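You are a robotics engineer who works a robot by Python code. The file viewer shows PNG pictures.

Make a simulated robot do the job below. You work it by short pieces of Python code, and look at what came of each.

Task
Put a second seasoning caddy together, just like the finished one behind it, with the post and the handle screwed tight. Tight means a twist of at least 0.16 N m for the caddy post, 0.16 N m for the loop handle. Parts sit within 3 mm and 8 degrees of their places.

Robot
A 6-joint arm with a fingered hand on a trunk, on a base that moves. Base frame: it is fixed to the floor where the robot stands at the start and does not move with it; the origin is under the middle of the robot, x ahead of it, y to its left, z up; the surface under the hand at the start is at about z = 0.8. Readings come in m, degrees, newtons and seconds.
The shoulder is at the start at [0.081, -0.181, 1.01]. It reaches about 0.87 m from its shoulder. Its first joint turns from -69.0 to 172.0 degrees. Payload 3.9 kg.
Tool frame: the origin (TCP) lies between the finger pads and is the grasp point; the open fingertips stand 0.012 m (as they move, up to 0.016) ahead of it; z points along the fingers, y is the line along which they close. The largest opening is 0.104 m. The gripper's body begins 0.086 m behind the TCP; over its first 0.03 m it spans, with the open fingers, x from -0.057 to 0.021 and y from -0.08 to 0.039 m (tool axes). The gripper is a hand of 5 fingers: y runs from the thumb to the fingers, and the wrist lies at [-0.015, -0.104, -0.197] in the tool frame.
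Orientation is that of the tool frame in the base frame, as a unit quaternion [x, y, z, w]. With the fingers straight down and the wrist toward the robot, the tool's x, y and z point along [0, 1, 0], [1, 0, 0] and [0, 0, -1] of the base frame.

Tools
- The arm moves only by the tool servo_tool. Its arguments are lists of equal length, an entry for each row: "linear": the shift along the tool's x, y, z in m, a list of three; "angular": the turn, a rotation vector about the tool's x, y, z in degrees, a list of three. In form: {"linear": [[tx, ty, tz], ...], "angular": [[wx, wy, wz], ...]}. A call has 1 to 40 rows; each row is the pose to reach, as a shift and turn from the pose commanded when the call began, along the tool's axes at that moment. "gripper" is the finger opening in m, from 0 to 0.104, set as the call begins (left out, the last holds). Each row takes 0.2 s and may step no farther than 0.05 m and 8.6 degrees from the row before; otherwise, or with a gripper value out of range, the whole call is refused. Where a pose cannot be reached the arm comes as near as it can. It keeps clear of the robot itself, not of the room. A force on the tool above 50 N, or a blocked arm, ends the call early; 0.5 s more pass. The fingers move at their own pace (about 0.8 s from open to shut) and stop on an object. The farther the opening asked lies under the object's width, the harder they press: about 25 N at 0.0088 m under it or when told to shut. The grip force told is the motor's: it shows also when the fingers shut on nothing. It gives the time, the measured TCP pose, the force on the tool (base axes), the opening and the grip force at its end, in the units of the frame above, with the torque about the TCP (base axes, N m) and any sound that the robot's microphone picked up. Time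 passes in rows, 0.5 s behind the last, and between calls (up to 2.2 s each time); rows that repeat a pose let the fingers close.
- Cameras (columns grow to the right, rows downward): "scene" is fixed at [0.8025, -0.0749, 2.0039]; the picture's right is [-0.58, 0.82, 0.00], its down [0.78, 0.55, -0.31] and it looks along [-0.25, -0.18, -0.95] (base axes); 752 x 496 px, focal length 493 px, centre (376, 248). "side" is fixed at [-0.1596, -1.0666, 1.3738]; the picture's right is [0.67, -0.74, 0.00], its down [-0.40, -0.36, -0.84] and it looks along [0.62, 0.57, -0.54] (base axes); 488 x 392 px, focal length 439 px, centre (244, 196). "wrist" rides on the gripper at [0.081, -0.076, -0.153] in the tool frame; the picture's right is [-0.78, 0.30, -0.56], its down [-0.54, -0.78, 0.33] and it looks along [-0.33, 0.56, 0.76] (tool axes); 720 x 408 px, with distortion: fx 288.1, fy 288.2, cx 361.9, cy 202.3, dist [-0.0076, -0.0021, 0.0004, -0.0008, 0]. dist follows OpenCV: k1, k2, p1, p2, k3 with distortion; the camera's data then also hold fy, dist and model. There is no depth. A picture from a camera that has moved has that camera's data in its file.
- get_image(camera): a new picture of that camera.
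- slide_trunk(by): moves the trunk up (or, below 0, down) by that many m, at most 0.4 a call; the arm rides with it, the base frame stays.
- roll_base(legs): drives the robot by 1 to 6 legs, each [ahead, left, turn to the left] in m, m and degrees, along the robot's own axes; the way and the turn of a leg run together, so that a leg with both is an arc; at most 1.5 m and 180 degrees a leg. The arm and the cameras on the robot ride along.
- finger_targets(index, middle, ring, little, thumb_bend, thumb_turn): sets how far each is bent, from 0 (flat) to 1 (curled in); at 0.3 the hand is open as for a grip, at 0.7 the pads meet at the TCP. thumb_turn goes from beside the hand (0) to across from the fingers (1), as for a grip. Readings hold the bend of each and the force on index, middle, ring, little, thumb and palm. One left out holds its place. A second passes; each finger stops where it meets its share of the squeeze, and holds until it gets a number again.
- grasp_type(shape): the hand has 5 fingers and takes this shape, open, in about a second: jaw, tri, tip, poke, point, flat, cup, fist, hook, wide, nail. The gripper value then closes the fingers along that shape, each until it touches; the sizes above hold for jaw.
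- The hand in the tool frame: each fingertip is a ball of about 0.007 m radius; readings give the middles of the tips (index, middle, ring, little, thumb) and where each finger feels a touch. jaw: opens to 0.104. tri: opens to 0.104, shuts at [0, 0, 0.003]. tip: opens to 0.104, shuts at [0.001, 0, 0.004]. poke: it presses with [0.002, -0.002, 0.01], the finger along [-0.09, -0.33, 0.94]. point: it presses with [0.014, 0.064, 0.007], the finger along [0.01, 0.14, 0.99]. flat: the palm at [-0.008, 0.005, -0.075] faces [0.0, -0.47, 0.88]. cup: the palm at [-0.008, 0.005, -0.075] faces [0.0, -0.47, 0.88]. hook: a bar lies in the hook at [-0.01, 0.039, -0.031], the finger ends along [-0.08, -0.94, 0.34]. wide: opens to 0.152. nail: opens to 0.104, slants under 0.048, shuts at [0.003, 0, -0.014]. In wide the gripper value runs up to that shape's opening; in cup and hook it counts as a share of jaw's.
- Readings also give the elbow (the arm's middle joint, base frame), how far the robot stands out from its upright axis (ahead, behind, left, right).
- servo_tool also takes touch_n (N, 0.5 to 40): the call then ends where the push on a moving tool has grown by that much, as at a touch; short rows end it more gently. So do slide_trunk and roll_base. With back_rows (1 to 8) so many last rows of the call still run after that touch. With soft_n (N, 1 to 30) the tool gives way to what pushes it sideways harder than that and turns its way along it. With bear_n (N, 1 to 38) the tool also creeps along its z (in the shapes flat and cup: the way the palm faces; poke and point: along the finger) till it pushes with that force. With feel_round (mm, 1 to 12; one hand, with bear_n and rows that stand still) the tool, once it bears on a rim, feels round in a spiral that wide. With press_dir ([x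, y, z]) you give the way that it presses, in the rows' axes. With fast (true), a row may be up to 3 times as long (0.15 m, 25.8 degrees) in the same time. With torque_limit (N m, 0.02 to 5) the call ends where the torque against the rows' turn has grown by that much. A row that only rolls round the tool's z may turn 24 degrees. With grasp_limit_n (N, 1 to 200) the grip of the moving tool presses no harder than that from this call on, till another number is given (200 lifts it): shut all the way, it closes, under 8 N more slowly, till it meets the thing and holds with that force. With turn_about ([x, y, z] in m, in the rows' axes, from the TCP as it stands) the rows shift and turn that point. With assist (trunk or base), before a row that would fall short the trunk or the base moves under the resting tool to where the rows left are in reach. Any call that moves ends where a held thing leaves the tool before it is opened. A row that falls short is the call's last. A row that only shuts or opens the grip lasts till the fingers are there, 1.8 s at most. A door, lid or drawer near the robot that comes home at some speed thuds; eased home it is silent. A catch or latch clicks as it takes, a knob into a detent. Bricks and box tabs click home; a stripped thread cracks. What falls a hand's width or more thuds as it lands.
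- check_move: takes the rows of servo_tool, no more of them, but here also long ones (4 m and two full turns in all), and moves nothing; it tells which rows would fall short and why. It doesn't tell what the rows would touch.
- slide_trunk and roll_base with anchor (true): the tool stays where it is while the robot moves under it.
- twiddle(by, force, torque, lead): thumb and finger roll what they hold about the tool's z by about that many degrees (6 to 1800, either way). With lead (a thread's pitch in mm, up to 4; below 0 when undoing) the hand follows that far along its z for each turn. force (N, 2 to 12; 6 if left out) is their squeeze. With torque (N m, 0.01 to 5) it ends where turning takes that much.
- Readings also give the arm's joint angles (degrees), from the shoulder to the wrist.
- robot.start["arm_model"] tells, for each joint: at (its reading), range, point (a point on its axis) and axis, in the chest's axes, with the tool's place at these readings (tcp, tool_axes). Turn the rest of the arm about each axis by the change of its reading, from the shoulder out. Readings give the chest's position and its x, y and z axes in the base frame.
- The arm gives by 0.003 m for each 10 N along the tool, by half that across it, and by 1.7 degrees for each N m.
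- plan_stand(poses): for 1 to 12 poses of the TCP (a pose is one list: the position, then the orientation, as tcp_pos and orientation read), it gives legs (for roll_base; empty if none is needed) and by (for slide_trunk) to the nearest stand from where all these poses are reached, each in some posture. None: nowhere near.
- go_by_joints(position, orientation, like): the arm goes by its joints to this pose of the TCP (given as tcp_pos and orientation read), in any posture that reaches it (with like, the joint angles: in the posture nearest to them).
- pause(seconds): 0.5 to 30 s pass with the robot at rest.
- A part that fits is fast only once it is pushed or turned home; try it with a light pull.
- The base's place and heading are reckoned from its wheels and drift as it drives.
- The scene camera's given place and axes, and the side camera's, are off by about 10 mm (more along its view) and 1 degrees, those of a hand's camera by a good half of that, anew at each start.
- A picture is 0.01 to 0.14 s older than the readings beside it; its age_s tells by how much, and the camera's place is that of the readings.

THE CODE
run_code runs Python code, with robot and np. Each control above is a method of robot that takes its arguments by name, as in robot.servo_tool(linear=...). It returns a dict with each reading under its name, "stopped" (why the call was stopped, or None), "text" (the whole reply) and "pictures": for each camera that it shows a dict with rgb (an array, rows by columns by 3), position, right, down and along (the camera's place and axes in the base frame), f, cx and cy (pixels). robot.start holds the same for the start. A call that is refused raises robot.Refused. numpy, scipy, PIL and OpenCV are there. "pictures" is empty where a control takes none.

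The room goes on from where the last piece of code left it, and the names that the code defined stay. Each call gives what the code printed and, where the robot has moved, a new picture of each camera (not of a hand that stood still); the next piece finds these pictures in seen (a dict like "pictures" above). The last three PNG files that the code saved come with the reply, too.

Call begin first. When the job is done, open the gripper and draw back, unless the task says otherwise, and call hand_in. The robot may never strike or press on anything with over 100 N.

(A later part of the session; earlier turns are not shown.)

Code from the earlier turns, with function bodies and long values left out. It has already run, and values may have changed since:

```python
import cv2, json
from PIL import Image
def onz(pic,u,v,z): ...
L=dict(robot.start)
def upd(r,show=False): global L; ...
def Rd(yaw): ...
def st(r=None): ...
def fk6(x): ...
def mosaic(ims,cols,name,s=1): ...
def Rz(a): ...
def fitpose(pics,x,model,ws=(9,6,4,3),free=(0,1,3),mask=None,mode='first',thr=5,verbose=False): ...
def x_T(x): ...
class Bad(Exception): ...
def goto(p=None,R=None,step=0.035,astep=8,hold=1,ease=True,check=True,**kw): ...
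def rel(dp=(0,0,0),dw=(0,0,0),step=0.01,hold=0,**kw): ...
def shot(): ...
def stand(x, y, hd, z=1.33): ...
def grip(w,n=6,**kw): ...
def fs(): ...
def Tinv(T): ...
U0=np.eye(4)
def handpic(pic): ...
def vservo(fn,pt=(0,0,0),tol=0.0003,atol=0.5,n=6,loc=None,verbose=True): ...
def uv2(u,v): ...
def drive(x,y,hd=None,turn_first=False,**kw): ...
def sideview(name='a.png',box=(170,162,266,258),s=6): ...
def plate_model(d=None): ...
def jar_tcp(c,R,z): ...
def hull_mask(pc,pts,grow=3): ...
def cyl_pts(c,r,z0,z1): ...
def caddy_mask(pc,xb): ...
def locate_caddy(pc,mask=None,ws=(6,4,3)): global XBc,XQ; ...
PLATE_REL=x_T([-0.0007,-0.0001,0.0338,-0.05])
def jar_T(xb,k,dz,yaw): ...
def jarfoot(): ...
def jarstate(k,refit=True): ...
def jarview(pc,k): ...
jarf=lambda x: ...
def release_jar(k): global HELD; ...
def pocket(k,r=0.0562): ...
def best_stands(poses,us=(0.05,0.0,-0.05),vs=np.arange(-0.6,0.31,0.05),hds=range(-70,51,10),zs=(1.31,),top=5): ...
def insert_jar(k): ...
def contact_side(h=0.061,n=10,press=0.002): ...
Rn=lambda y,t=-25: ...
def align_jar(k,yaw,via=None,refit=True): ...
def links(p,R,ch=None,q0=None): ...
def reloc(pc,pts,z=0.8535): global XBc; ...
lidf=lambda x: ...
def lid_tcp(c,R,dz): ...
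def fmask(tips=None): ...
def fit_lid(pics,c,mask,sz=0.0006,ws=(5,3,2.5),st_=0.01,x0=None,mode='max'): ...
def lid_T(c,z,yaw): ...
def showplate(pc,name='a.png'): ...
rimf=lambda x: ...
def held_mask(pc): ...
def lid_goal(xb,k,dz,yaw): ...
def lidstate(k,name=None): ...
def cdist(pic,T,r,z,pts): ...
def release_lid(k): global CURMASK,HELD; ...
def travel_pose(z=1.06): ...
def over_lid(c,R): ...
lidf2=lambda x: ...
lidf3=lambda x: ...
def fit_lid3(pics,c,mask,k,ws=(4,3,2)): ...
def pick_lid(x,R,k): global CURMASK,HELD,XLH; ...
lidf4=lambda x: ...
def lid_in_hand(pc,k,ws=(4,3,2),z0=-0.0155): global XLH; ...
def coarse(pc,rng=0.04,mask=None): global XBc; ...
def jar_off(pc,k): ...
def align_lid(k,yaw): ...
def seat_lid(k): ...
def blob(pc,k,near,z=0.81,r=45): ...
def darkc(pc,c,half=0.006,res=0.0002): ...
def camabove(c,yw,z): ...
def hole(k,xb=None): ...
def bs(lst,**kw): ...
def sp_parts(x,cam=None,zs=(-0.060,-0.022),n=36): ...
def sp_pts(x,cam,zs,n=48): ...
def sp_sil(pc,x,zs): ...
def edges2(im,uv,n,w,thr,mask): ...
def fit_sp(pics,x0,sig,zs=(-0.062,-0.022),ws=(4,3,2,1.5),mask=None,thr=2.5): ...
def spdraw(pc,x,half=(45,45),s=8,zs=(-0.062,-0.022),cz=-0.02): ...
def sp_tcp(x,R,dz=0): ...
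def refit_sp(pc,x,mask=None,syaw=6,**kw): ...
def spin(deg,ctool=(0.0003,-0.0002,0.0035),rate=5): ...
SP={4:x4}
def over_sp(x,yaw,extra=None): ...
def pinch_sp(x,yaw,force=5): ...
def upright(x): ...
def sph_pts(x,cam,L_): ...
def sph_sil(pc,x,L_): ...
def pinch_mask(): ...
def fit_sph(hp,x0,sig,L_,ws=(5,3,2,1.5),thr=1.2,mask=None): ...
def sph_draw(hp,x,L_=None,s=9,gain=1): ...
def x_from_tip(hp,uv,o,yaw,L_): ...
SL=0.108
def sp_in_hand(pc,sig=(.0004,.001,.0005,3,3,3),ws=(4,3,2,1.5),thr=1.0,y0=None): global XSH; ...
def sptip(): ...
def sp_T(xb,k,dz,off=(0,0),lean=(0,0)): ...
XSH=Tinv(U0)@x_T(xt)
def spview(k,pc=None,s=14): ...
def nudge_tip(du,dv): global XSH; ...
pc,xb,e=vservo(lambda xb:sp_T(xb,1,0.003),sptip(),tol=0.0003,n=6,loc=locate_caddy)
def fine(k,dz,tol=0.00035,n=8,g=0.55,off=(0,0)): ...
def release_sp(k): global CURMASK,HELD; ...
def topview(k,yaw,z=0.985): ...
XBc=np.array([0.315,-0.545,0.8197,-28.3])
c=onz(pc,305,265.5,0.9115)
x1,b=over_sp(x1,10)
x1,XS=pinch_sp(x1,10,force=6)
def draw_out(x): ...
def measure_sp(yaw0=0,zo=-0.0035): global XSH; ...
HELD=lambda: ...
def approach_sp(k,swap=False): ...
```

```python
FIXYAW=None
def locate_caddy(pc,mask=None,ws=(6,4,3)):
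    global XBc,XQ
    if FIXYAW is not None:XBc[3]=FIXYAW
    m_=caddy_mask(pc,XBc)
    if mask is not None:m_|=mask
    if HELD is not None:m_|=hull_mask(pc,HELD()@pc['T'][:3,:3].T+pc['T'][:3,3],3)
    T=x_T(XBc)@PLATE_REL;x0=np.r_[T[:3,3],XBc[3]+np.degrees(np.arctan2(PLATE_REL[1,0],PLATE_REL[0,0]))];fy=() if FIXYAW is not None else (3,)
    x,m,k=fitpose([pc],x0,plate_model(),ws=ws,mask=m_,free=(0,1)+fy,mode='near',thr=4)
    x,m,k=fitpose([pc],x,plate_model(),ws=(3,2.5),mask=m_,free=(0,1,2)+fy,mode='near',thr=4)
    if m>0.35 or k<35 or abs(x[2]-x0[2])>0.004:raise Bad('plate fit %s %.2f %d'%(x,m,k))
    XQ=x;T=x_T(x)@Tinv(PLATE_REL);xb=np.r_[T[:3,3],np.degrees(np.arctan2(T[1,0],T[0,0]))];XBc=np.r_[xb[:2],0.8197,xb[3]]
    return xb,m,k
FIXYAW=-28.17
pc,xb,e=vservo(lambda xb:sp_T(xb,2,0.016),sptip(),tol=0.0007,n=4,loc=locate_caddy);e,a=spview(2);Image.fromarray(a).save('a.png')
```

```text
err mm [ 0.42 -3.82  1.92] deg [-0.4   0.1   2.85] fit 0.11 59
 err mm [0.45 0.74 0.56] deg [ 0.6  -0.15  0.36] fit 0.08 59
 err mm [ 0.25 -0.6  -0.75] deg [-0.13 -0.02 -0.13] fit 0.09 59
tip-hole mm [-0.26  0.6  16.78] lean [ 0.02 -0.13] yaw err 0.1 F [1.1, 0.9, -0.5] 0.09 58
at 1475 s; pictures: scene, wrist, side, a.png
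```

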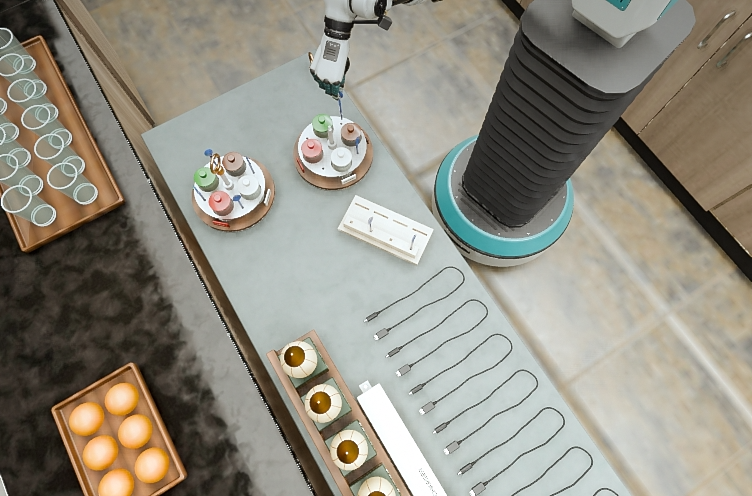

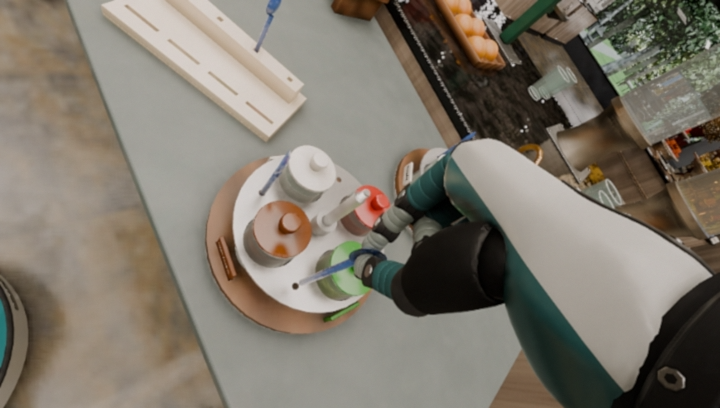

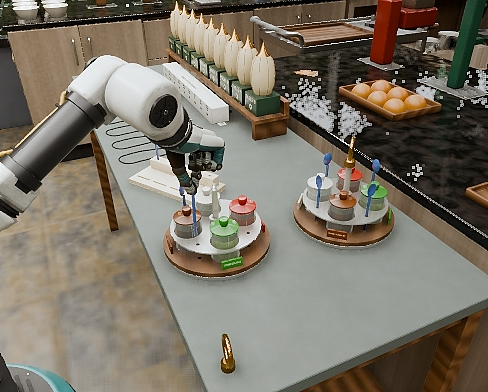

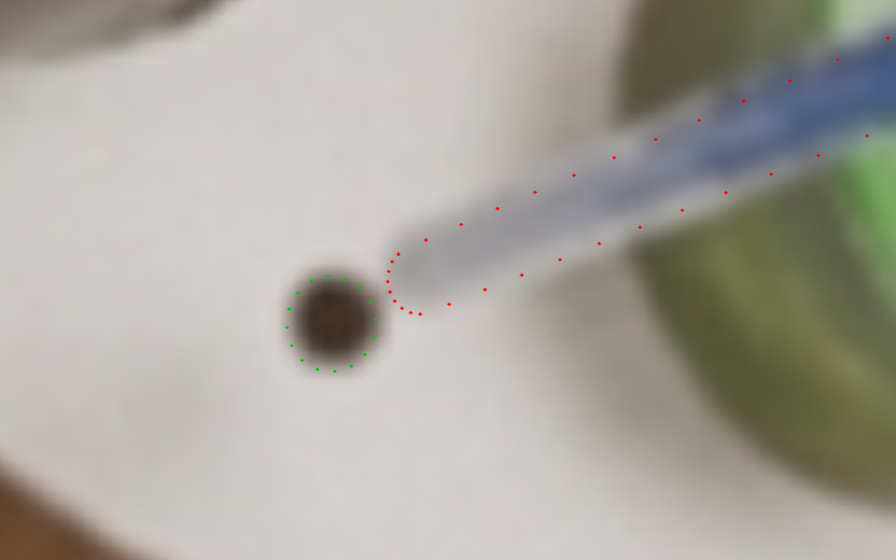

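```python
def insert_sp(k):
    rel([0,0,-0.009],step=0.003,hold=1,touch_n=1.2)
    if not fine(k,0.0025):raise Bad('not centred')
    e,a=spview(k);r=rel([0,0,-0.010],step=0.0008,touch_n=0.9);e,b=spview(k);ims=[a,b]
    if not r['stopped']:
        r=rel([0,0,-0.0225],step=0.002,touch_n=1.2)
        if not r['stopped']:
            fine(k,-0.030,tol=0.0005,off=(0,-0.0003),n=4);r=rel([0,0,-0.017],step=0.0008,touch_n=0.9)
        e,c=spview(k);ims.append(c)
    mosaic(ims,2,'a.png',0.7);fs();sideview('b.png',(160,150,280,280),6);return e
e=insert_sp(2)
```

```text
e [ 0.67 -0.04 -4.65]
  e [ 0.67  0.32 -2.02]
  e [-0.41  0.14 -0.8 ]
  e [ 0.14 -0.38  0.06]
  e [ 0.17 -0.22  0.05]
tip-hole mm [-0.17  0.22  2.45] lean [ 0.03 -0.13] yaw err 0.1 F [-0.6, -0.3, 0.6] 0.11 57
tip-hole mm [-0.07 -0.2  -7.84] lean [ 0.   -0.11] yaw err 0.1 F [0.1, -0.1, 0.2] 0.09 57
  e [-0.44 -0.23  0.35]
STOPPED: stopped in row 21: the force on the tool changed by as much as was asked; the commanded pose now lies on the row's line, as far along as the tool got
tip-hole mm [ -0.36  -0.53 -44.4 ] lean [ 0.05 -0.14] yaw err 0.1 F [0.1, -0.2, 1.2] 0.18 49
w 0.0022 g 6.0 ff [5.3, 0.0, 0.0, 0.0, 5.2, 0.0] tips [[1.3, 8.2, 4.7], [-7.2, -2.0, -58.9], [0.2, -7.1, 2.7]] F [0.1, -0.2, 1.2] M [-0.01, 0.02, -0.01]
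at 1490 s; pictures: scene, wrist, side, a.png, b.png
```

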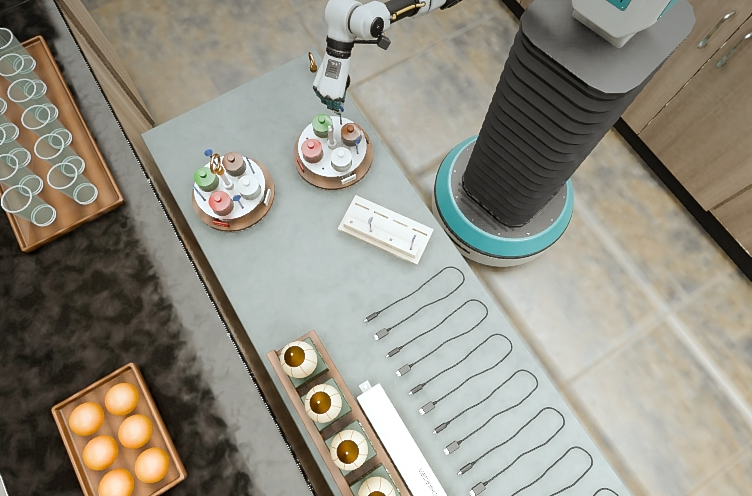

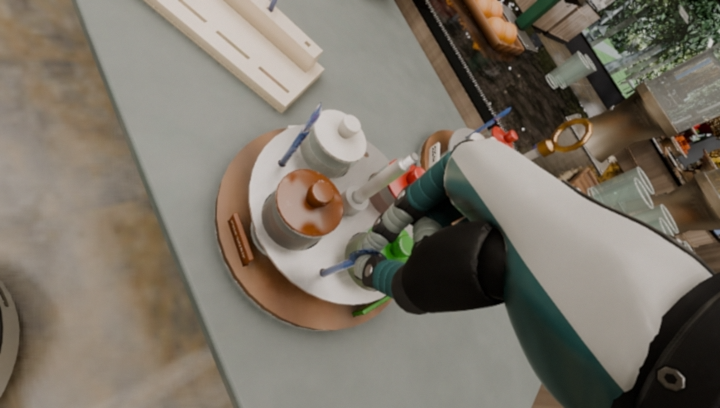

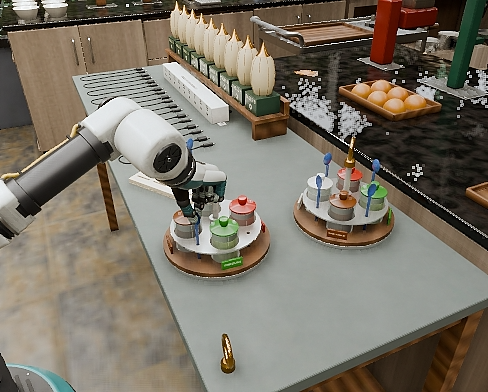

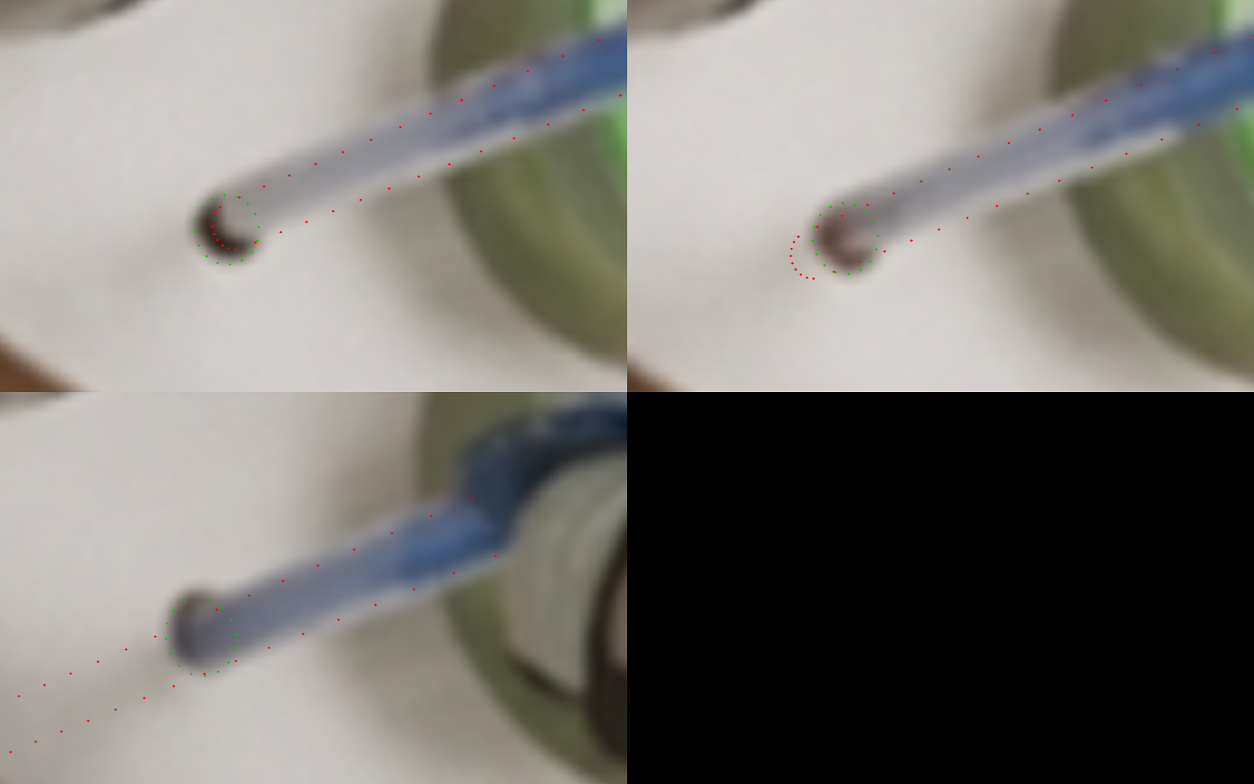

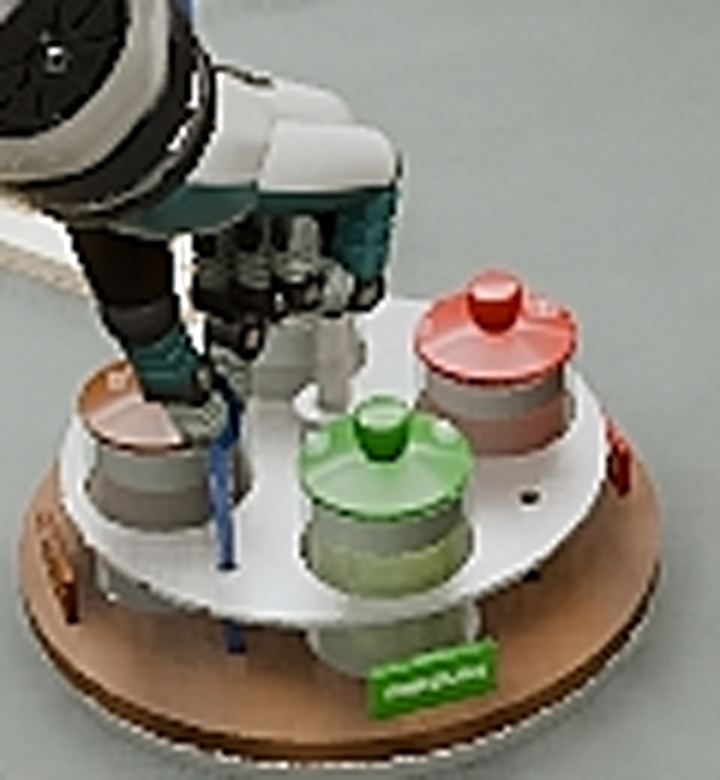

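```python
a=release_sp(2);b=topview(2,0,0.99);mosaic([np.hstack([a,b[:480,:480]])],1,'a.png')
FIXYAW=None
off=XBc[:2]-np.array([0.3092,-0.5493])
for i in (2,4):print(i,SP[i],bs([(SP[i][:2]+off,SP[i][3]+180,0.915,1.03)],hds=range(0,91,10)))
```

```text
spoon rel [ 0.7 -0.1 96.6] z 0.9163 yaw err 1.6 [-0.5 -0.5] 0.2 140
[  0.3205  -0.5418   0.82   -28.17  ] 0.1068216591239646 86
2 [  0.4436  -0.3357   0.9115 -88.8001   1.8288   1.0986] [(21.4, 0.05, -0.6, 50, [47.0, 23.0, 0.0, 73.0, 45.0, -94.0, -40.0]), (16.4, 0, -0.5, 40, [46.0, 23.0, 0.0, 76.0, 50.0, -99.0, -46.0])]
4 [  0.4222  -0.2251   0.911  -82.9408  -0.7062   0.1406] [(18.8, 0.05, -0.4, 50, [23.0, 36.0, 0.0, 109.0, 63.0, -95.0, -26.0]), (18.6, 0, -0.5, 50, [46.0, 23.0, 0.0, 75.0, 48.0, -96.0, -44.0])]
at 1498 s; pictures: scene, wrist, side, a.png
```

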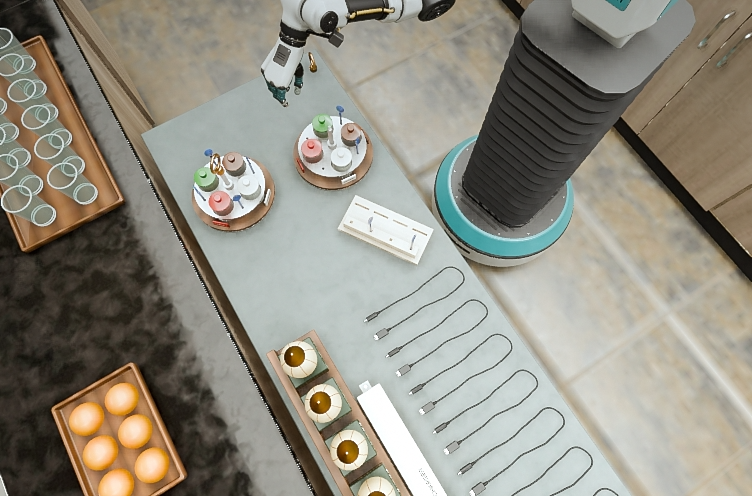

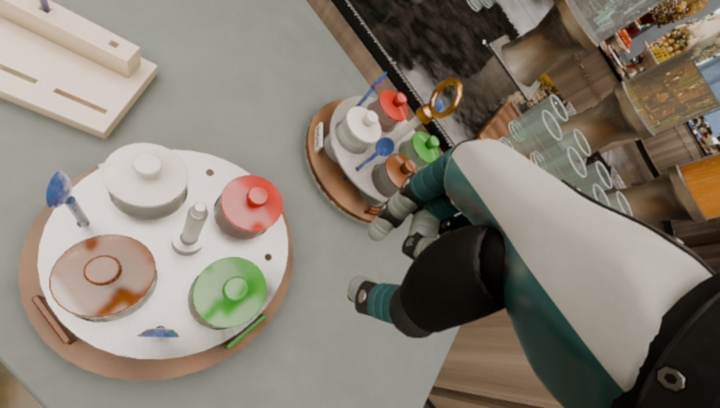

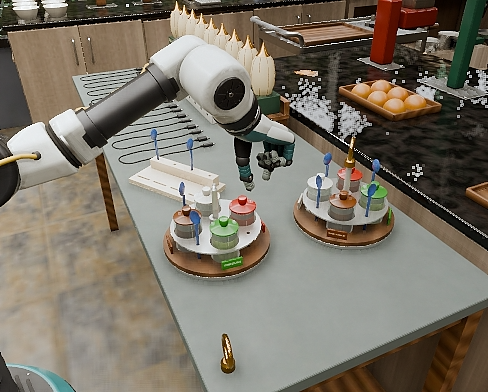

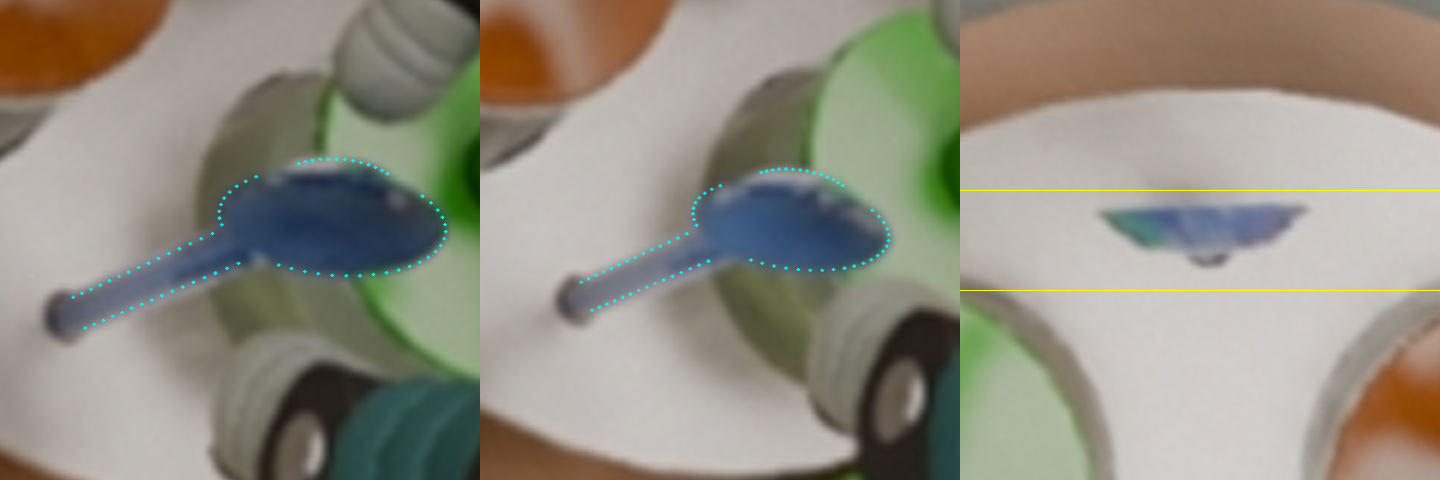

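```python
ch=stand(*uv2(0.04,-0.56),52,1.304)
x2=np.r_[SP[2][:2]+off,0.9115,-89,0,0];x4=np.r_[SP[4][:2]+off,0.9115,-85,0,0]
for xx in (x2,x4):
    q,P_=links(np.r_[xx[:2],0.915],Rd(xx[3]+180),ch,[40,25,0,80,45,-90,-40]);print(q,P_[2:].tolist())
print(XBc)
travel_pose(1.07);drive(*uv2(0.04,-0.56),52);st()
grip(0.03,n=2)
goto(sp_tcp(x2,Rd(91),0.09),Rd(91),step=0.025,astep=6);st();print(L['elbow']);pc=shot();Image.fromarray(spdraw(pc,x2,(70,60),6)).save('a.png')
```

```text
[ 32.  29.   0.  75.  52. -81. -44.] [[0.206, -0.598, 1.072], [0.287, -0.536, 1.076], [0.472, -0.432, 1.112], [0.471, -0.399, 1.068]]
[ 47.  15.   0.  56.  39. -79. -51.] [[0.193, -0.49, 1.104], [0.27, -0.424, 1.096], [0.457, -0.32, 1.112], [0.455, -0.287, 1.068]]
[  0.3205  -0.5418   0.8197 -28.17  ]
odo [-0.18, -0.523, 52.6] uv [ 0.0348 -0.552 ]
p [ 0.363  -0.3116  1.0711] yaw 52.8 z [ 0.  0. -1.] F [0.2, 0.0, -0.1] M [0.01, -0.02, 0.0] w 0.0269 g 0.1 q [27.6, 18.7, 0.0, 117.9, 19.2, -106.5, 8.7]
p [ 0.4539 -0.3272  1.0049] yaw 90.9 z [-0.     0.006 -1.   ] F [-0.7, -0.2, -0.3] M [-0.02, 0.02, -0.01] w 0.0304 g 0.0 q [32.7, 35.5, 0.0, 87.9, 57.4, -90.3, -33.6]
[0.2294, -0.6053, 1.0915]
at 1509 s; pictures: scene, wrist, side, a.png
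```

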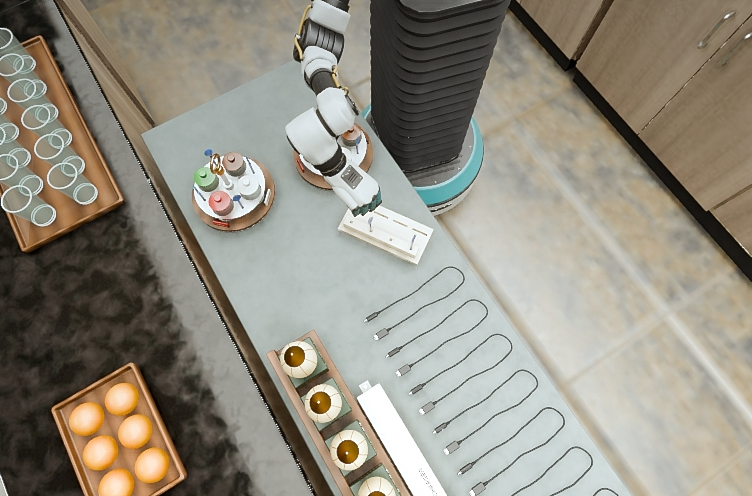

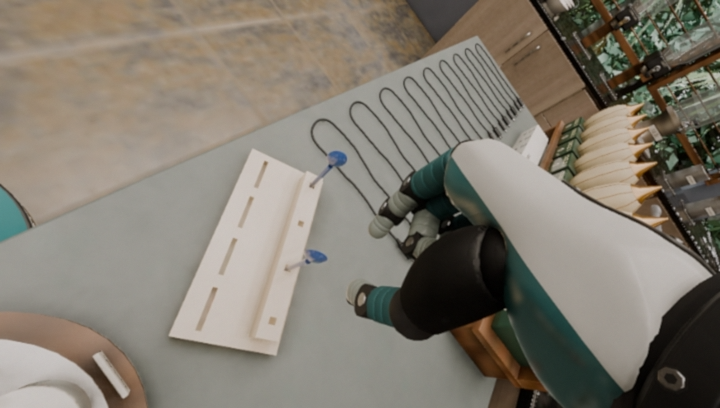

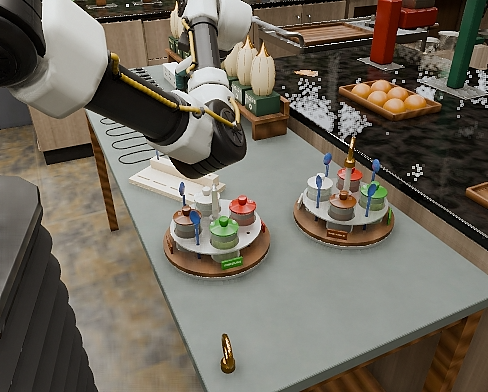

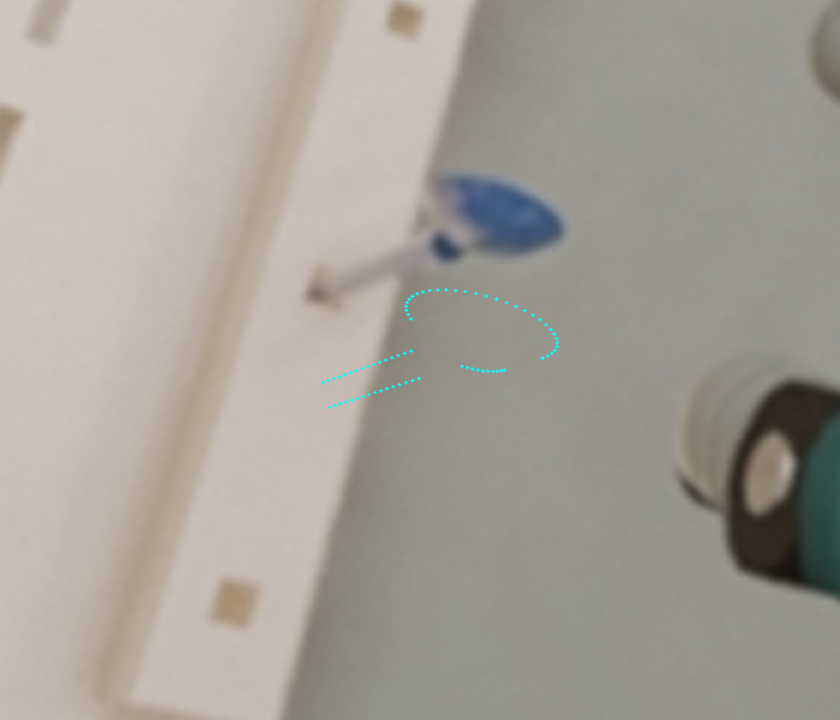

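```python
c=onz(pc,315,256.5,0.9115);print(c);dlt=c[:2]+[0,-0.001]-x2[:2];x2[:2]+=dlt;x4[:2]+=dlt
x2,b=over_sp(x2,91);Image.fromarray(b).save('b.png')
x2,XS=pinch_sp(x2,91,force=6);print(L['elbow'])
draw_out(x2);st();Image.open('a.png').save('c.png')
goto([0.52,-0.33,0.99],Rd(80),step=0.015,hold=3);fs();measure_sp(180)
```

```text
[ 0.4498 -0.3099  0.9115]
[  0.4496  -0.3125   0.9116 -88.241    2.02     0.1262] 0.34 151
[  0.4499  -0.3122   0.9115 -88.2918   2.8816  -0.6271] 0.26 79 [ 1.24  0.93 -0.95]
[  0.4502  -0.3106   0.9114 -88.6745   3.4689  -1.4732] 0.24 78 [ 0.78  0.18 -0.65]
[  0.4505  -0.3118   0.9114 -88.6137   3.8216  -1.7315] 0.25 78 [-0.3  -0.61  1.25]
w 0.001 g 6.4 ff [5.9, 0.0, 0.0, 0.1, 5.8, 0.0] tips [[0.5, 7.1, 3.9], [-9.4, -3.1, -57.9], [-0.3, -7.7, 2.9]] F [-1.0, -0.4, 0.7] M [0.02, 0.01, -0.02]
[0.204, -0.5843, 1.066]
shift [1.8478 4.0783 0.    ]
w 0.001 g 5.4 ff [6.0, 0.0, 0.0, 0.1, 6.1, 0.0] tips [[0.5, 7.1, 3.9], [-8.6, -1.9, -59.2], [-0.3, -7.7, 2.9]] F [-1.0, -0.6, 0.3] M [-0.03, -0.01, -0.02]
p [ 0.4537 -0.3075  0.9895] yaw 90.8 z [-0.004 -0.006 -1.   ] F [0.4, -0.5, 0.6] M [-0.04, 0.01, 0.03] w 0.001 g 5.6 q [35.1, 30.9, 0.0, 83.4, 52.5, -90.0, -36.0]
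w 0.001 g 5.7 ff [6.0, 0.0, 0.1, 0.1, 6.0, 0.0] tips [[0.5, 7.1, 3.9], [-8.6, -1.9, -59.2], [-0.3, -7.7, 2.9]] F [0.0, 0.5, -0.3] M [0.03, 0.02, 0.01]
tip px (np.float64(302.3), np.float64(279.0))
ym -0.6 spoon [-0.42  1.44 -3.31] [185.9  -0.6   0.5] 0.12 (21, 32, 9) tip [  -1.39    0.36 -111.3 ]
at 1528 s; pictures: scene, wrist, side, b.png, c.png, a.png
```

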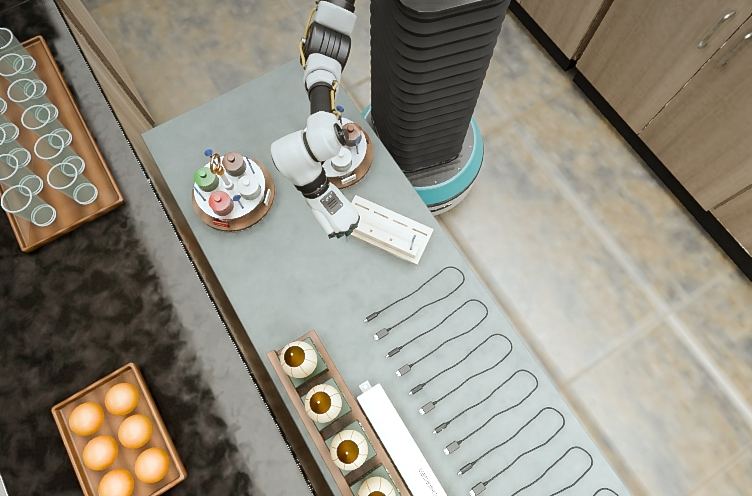

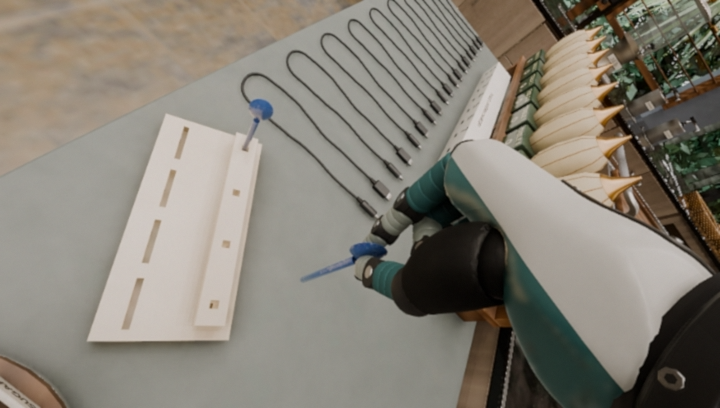

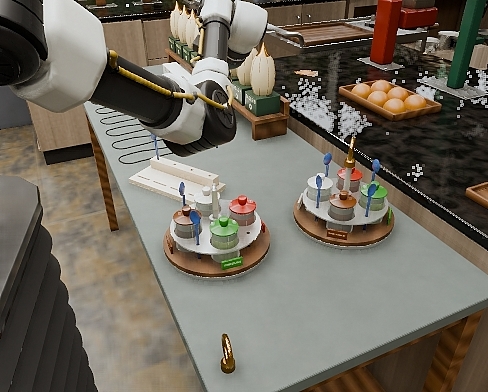

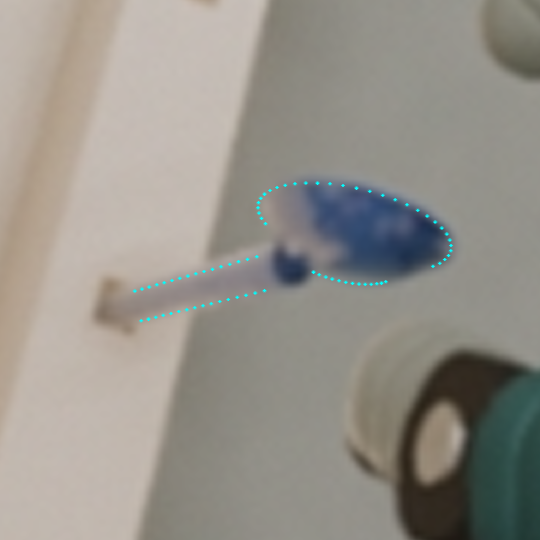

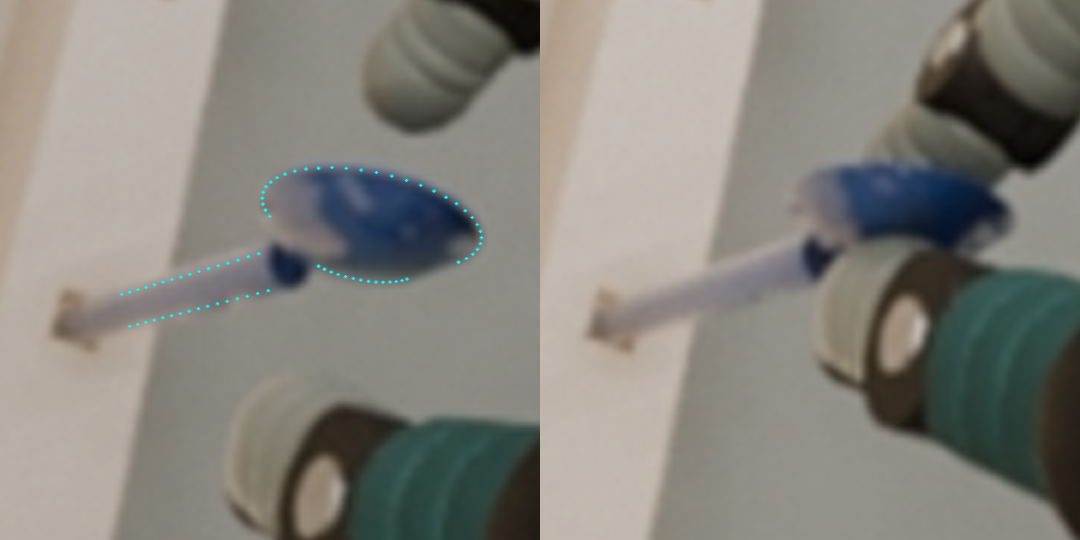

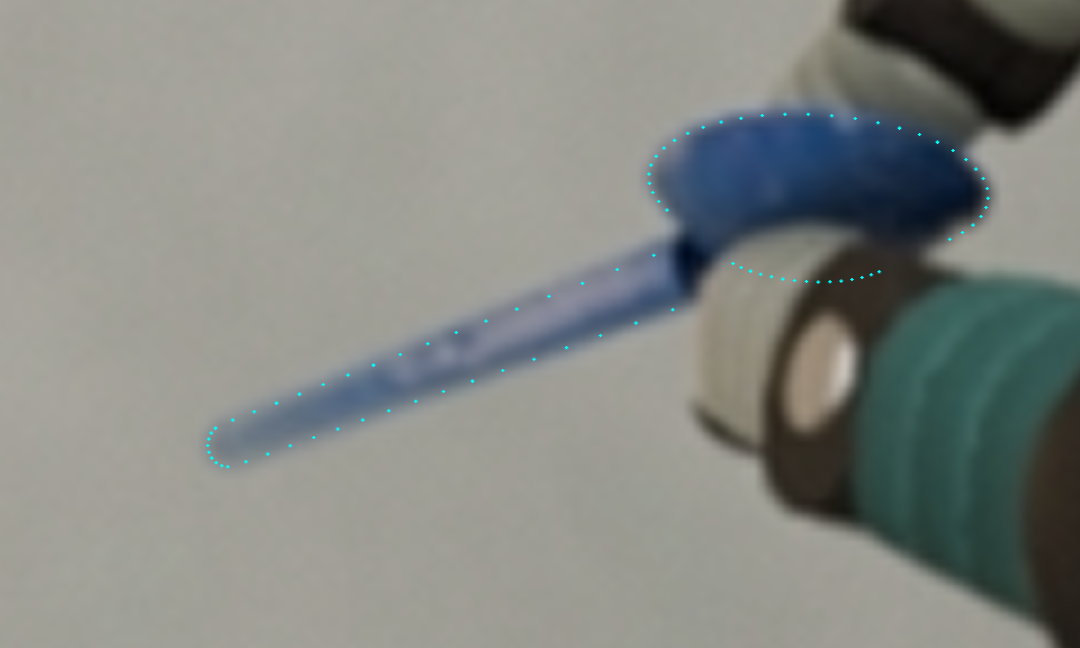

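```python
T=U0@XSH;T[:3,:3]=T[:3,:3]@Rz(-2.5);XSH=Tinv(U0)@T
HELD=lambda:np.vstack([cyl_pts((0,0),.005,-SL-0.003,0),cyl_pts((0,0),.012,-0.016,0.016)])@XSH[:3,:3].T+XSH[:3,3]
CURMASK=fmask();XBc[:2]+=dlt*0.7
for s_ in ((-0.05,-0.55,30),(-0.1,-0.55,30),(-0.1,-0.55,40)):
    ch=stand(*uv2(*s_[:2]),s_[2],1.304);print(s_,[links(np.r_[hole(0)[:2],z],Rd(17),ch,[30,25,0,90,20,-90,10])[0].tolist() for z in(0.92,1.075)])
def approach_sp(k):
    global FIXYAW
    FIXYAW=None
    Td=sp_T(XBc,k,0.105);print(links(Td[:3,3],Td[:3,:3])[0]);goto(Td[:3,3]+[0,0,0.005],Td[:3,:3],step=0.02,astep=6);st()
    pc=shot();print(coarse(pc));showplate(pc,'b.png');FIXYAW=XBc[3]
    Td=sp_T(XBc,k,0.105);goto(Td[:3,3],Td[:3,:3],step=0.01)
    Td=sp_T(XBc,k,0.025);r=goto(Td[:3,3],Td[:3,:3],step=0.01,touch_n=1.5,hold=2);fs()
    pc,xb,e=vservo(lambda xb:sp_T(xb,k,0.016),sptip(),tol=0.0007,n=4,loc=locate_caddy);e,a=spview(k);Image.fromarray(a).save('a.png')
goto([0.48,-0.36,1.09],Rd(60),step=0.02)
travel_pose(1.09);drive(*uv2(-0.08,-0.55),30);st()
approach_sp(0)
```

```text
(-0.05, -0.55, 30) [[22.0, 14.0, 0.0, 92.0, 6.0, -77.0, 13.0], [36.0, 17.0, 0.0, 103.0, 10.0, -101.0, 13.0]]
(-0.1, -0.55, 30) [[28.0, 18.0, 0.0, 81.0, 11.0, -73.0, 10.0], [40.0, 21.0, 0.0, 92.0, 13.0, -95.0, 11.0]]
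(-0.1, -0.55, 40) [[14.0, 35.0, 0.0, 91.0, 20.0, -71.0, 24.0], [26.0, 44.0, 0.0, 103.0, 30.0, -92.0, 28.0]]
odo [-0.2811, -0.4789, 30.3] uv [-0.0755 -0.5502]
p [ 0.2996 -0.4855  1.0903] yaw 30.3 z [ 0.001  0.002 -1.   ] F [-0.5, 0.8, 0.0] M [-0.04, -0.03, 0.01] w 0.001 g 6.0 q [30.9, 17.6, 0.0, 117.7, 18.7, -109.7, 8.3]
[ 36.  19.   0.  99.  10. -98.  15.]
p [ 0.3861 -0.5114  1.0762] yaw 13.8 z [ 0.005  0.006 -1.   ] F [0.1, 0.2, 0.3] M [0.0, -0.04, -0.01] w 0.001 g 6.0 q [36.9, 18.7, 0.0, 99.0, 9.1, -98.9, 14.5]
coarse 0.0035 -0.0025 2852.6794
yaw (np.float32(112.18751), np.float64(-0.5))
(array([  0.3205,  -0.532 ,   0.821 , -27.8978]), np.float64(0.07689167257644745), 79)
w 0.0 g 6.3 ff [5.1, 0.1, 0.1, 0.1, 5.1, 0.0] tips [[1.4, 7.7, 5.1], [-8.6, -1.9, -59.2], [-0.7, -8.2, 3.0]] F [0.7, 0.3, 0.0] M [0.03, 0.01, 0.01]
 err mm [-0.2   0.76 -8.86] deg [-0.06  0.19 -0.08] fit 0.10 61
 err mm [-0.22 -0.55  0.05] deg [-0.05  0.17 -0.03] fit 0.09 51
tip-hole mm [ 0.21  0.54 15.92] lean [-0.17 -0.05] yaw err 0.0 F [0.4, -0.8, -0.2] 0.1 53
at 1543 s; pictures: scene, wrist, side, b.png, a.png
```

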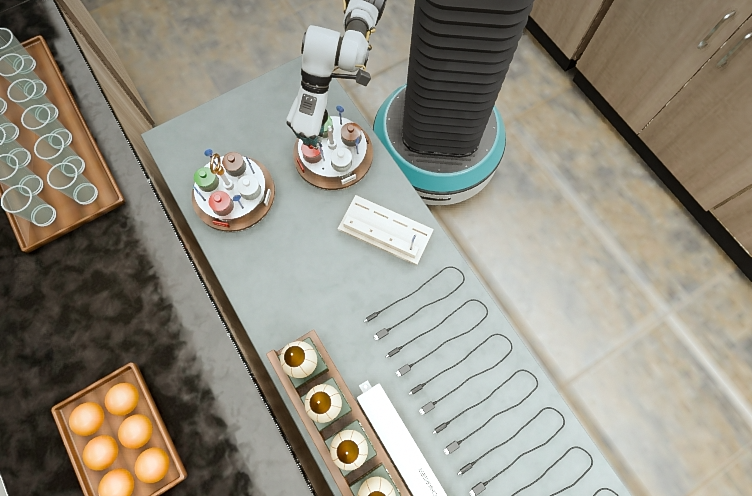

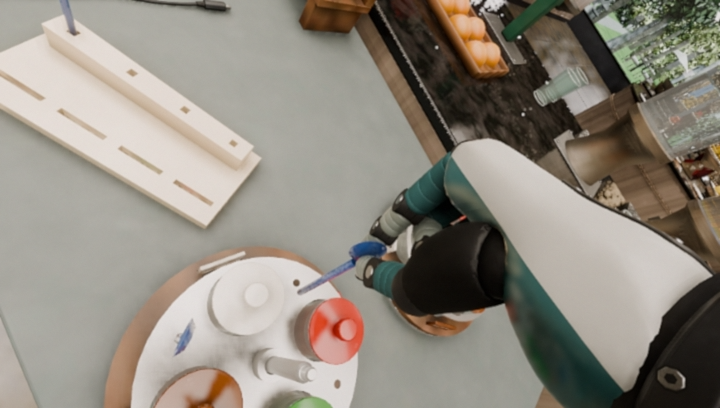

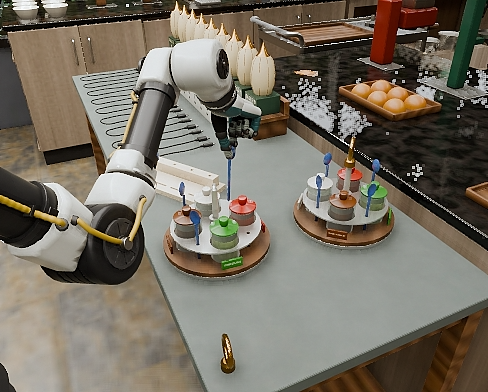

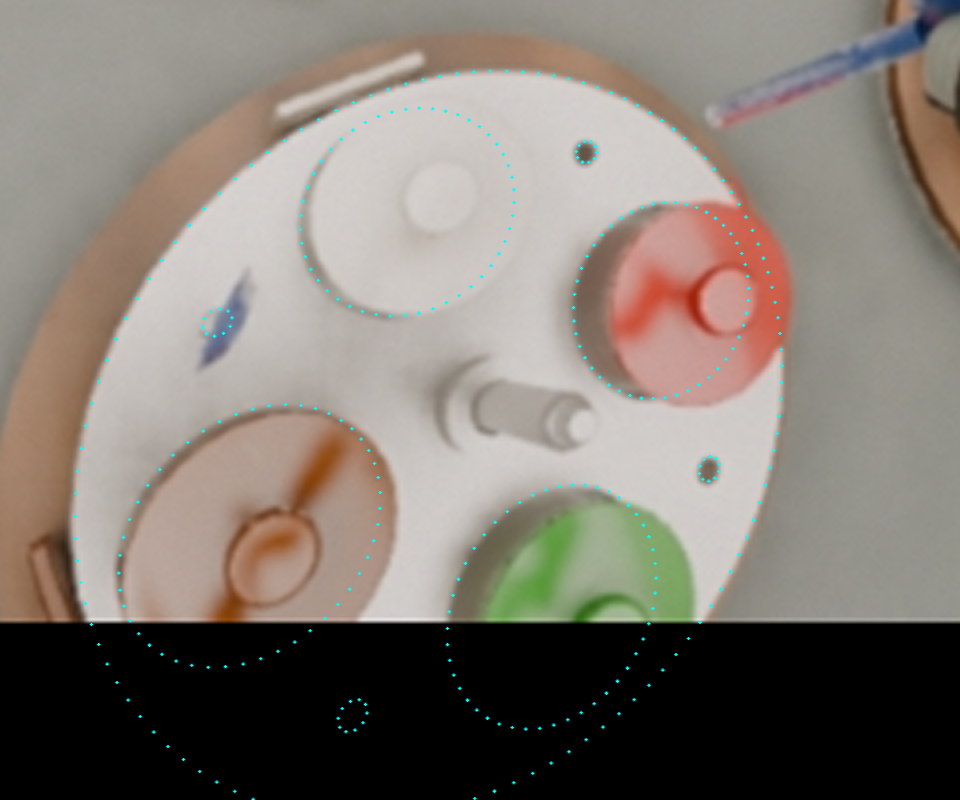

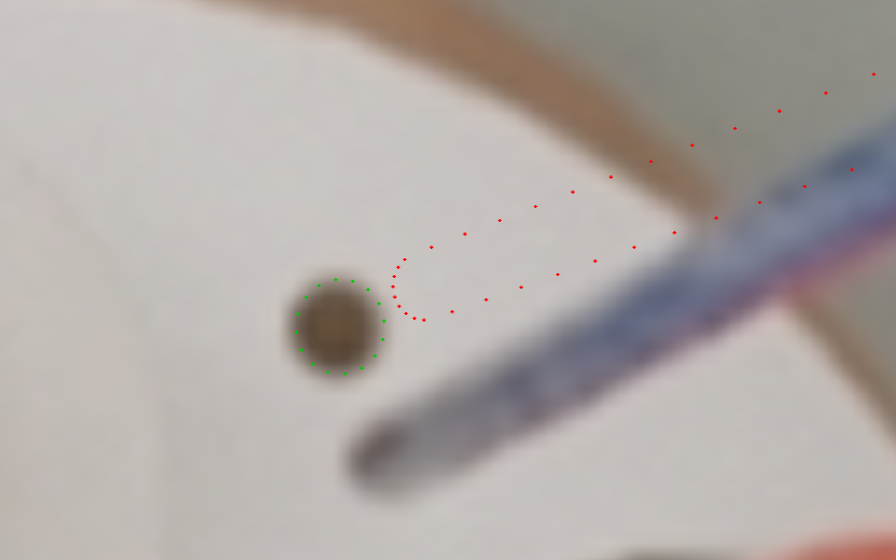

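```python
def refit_tip(uv,yaw0=None):
    global XSH
    pc=shot();hp=handpic(pc);T=U0@XSH;yw=np.degrees(np.arctan2(T[1,0],T[0,0])) if yaw0 is None else yaw0
    x0=x_from_tip(hp,uv,T[:3,3],yw,SL);x,m,k=fit_sph(hp,x0,[.0006,.0015,.0006,3,2,2],SL,ws=(3,2,1.5));XSH=Tinv(U0)@x_T(x)
    print('spoon',(x[:3]*1000).round(2),x[3:].round(1),m,k,'tip',((x_T(x)@[0,0,-SL,1])[:3]*1000).round(2));return sph_draw(hp,x)
upd(robot.pause(seconds=2));fs()
Image.fromarray(refit_tip((300.5,291.5))).save('a.png')
```

```text
w 0.0 g 6.5 ff [5.8, 0.0, 0.0, 0.1, 5.8, 0.0] tips [[2.2, 7.2, 5.5], [-8.6, -1.9, -59.2], [1.0, -7.9, 2.8]] F [-0.3, -0.1, 0.6] M [-0.01, -0.02, 0.0]
spoon [-0.75  2.03 -3.54] [-174.8   -1.9    5.8] 0.27 (22, 32, 9) tip [ -11.57   -1.62 -110.93]
at 1545 s; pictures: scene, wrist, side, a.png
```

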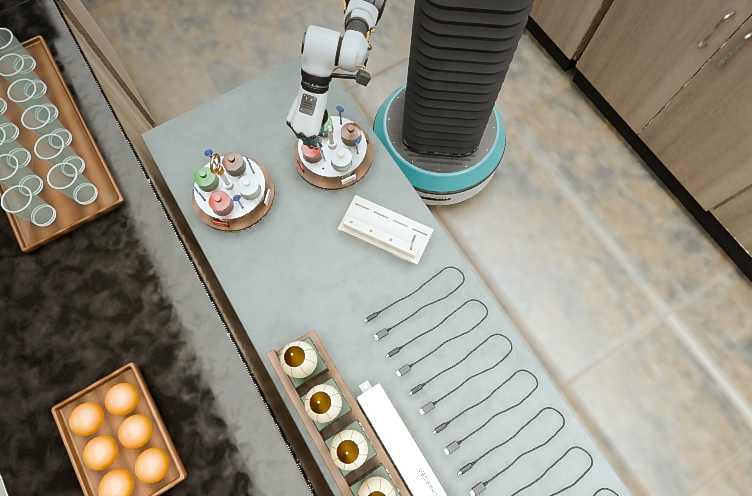

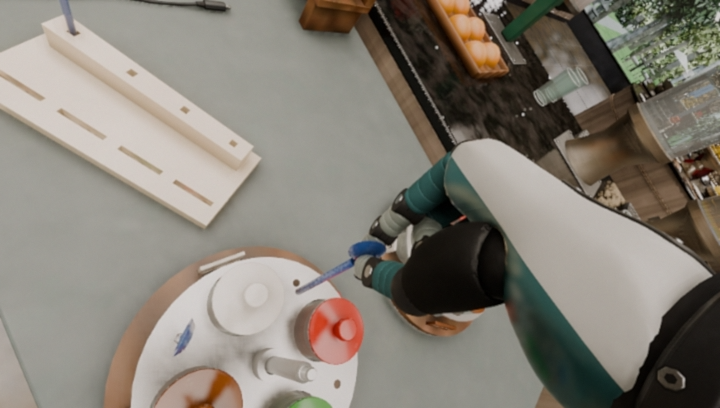

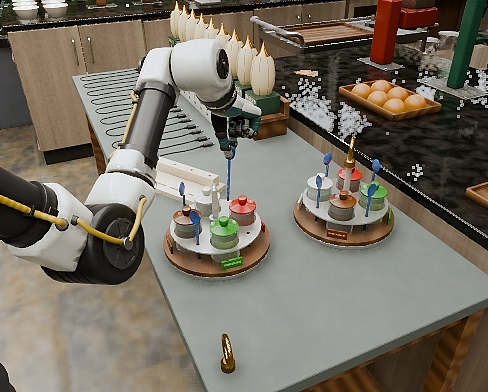

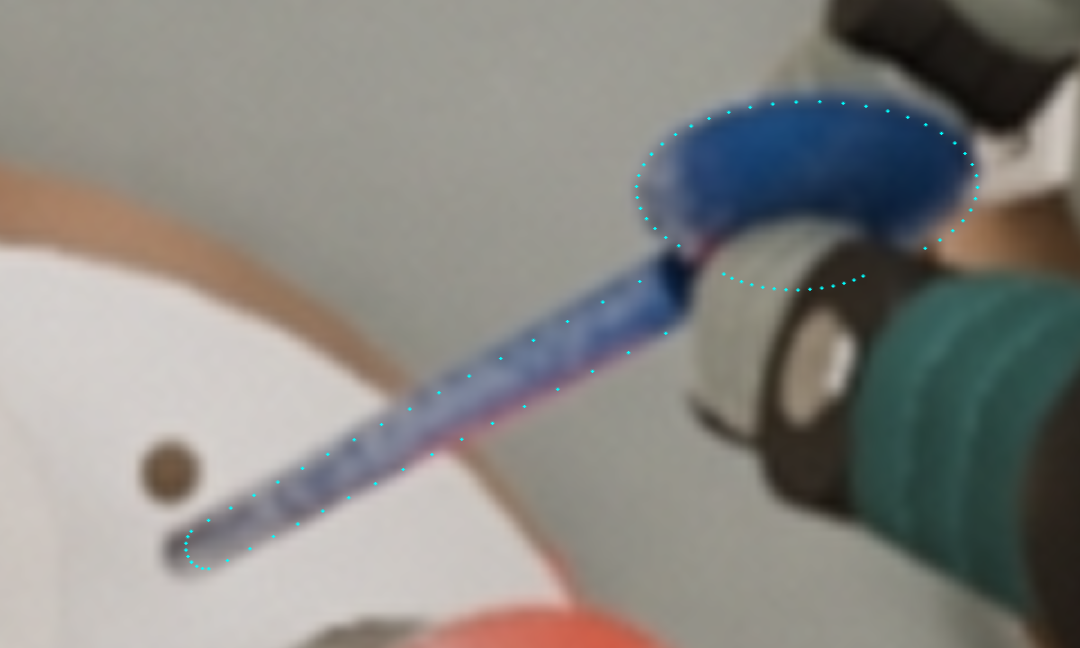

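```python
a=refit_tip((298.4,292.4))
pc,xb,e=vservo(lambda xb:sp_T(xb,0,0.018),sptip(),tol=0.0007,n=4,loc=locate_caddy);e,b=spview(0);Image.fromarray(b).save('b.png');Image.fromarray(a).save('a.png');fs()
```

```text
spoon [-0.8   1.92 -3.54] [-174.6   -1.     6.6] 0.24 (23, 32, 9) tip [ -13.21    0.13 -110.81]
 err mm [11.15  2.59  1.6 ] deg [ 1.67 -5.68 -2.06] fit 0.11 54
 err mm [ 0.42  0.12 -0.65] deg [-0.19 -0.21  0.06] fit 0.12 47
tip-hole mm [-0.43 -0.14 18.67] lean [ 0.21 -0.19] yaw err -0.1 F [0.2, -0.2, 0.8] 0.13 49
w 0.0 g 6.3 ff [5.9, 0.0, 0.1, 0.0, 5.8, 0.0] tips [[2.2, 7.2, 5.5], [-8.6, -1.9, -59.2], [1.0, -7.9, 2.8]] F [0.2, -0.2, 0.8] M [0.01, 0.0, -0.02]
at 1546 s; pictures: scene, wrist, side, b.png, a.png
```

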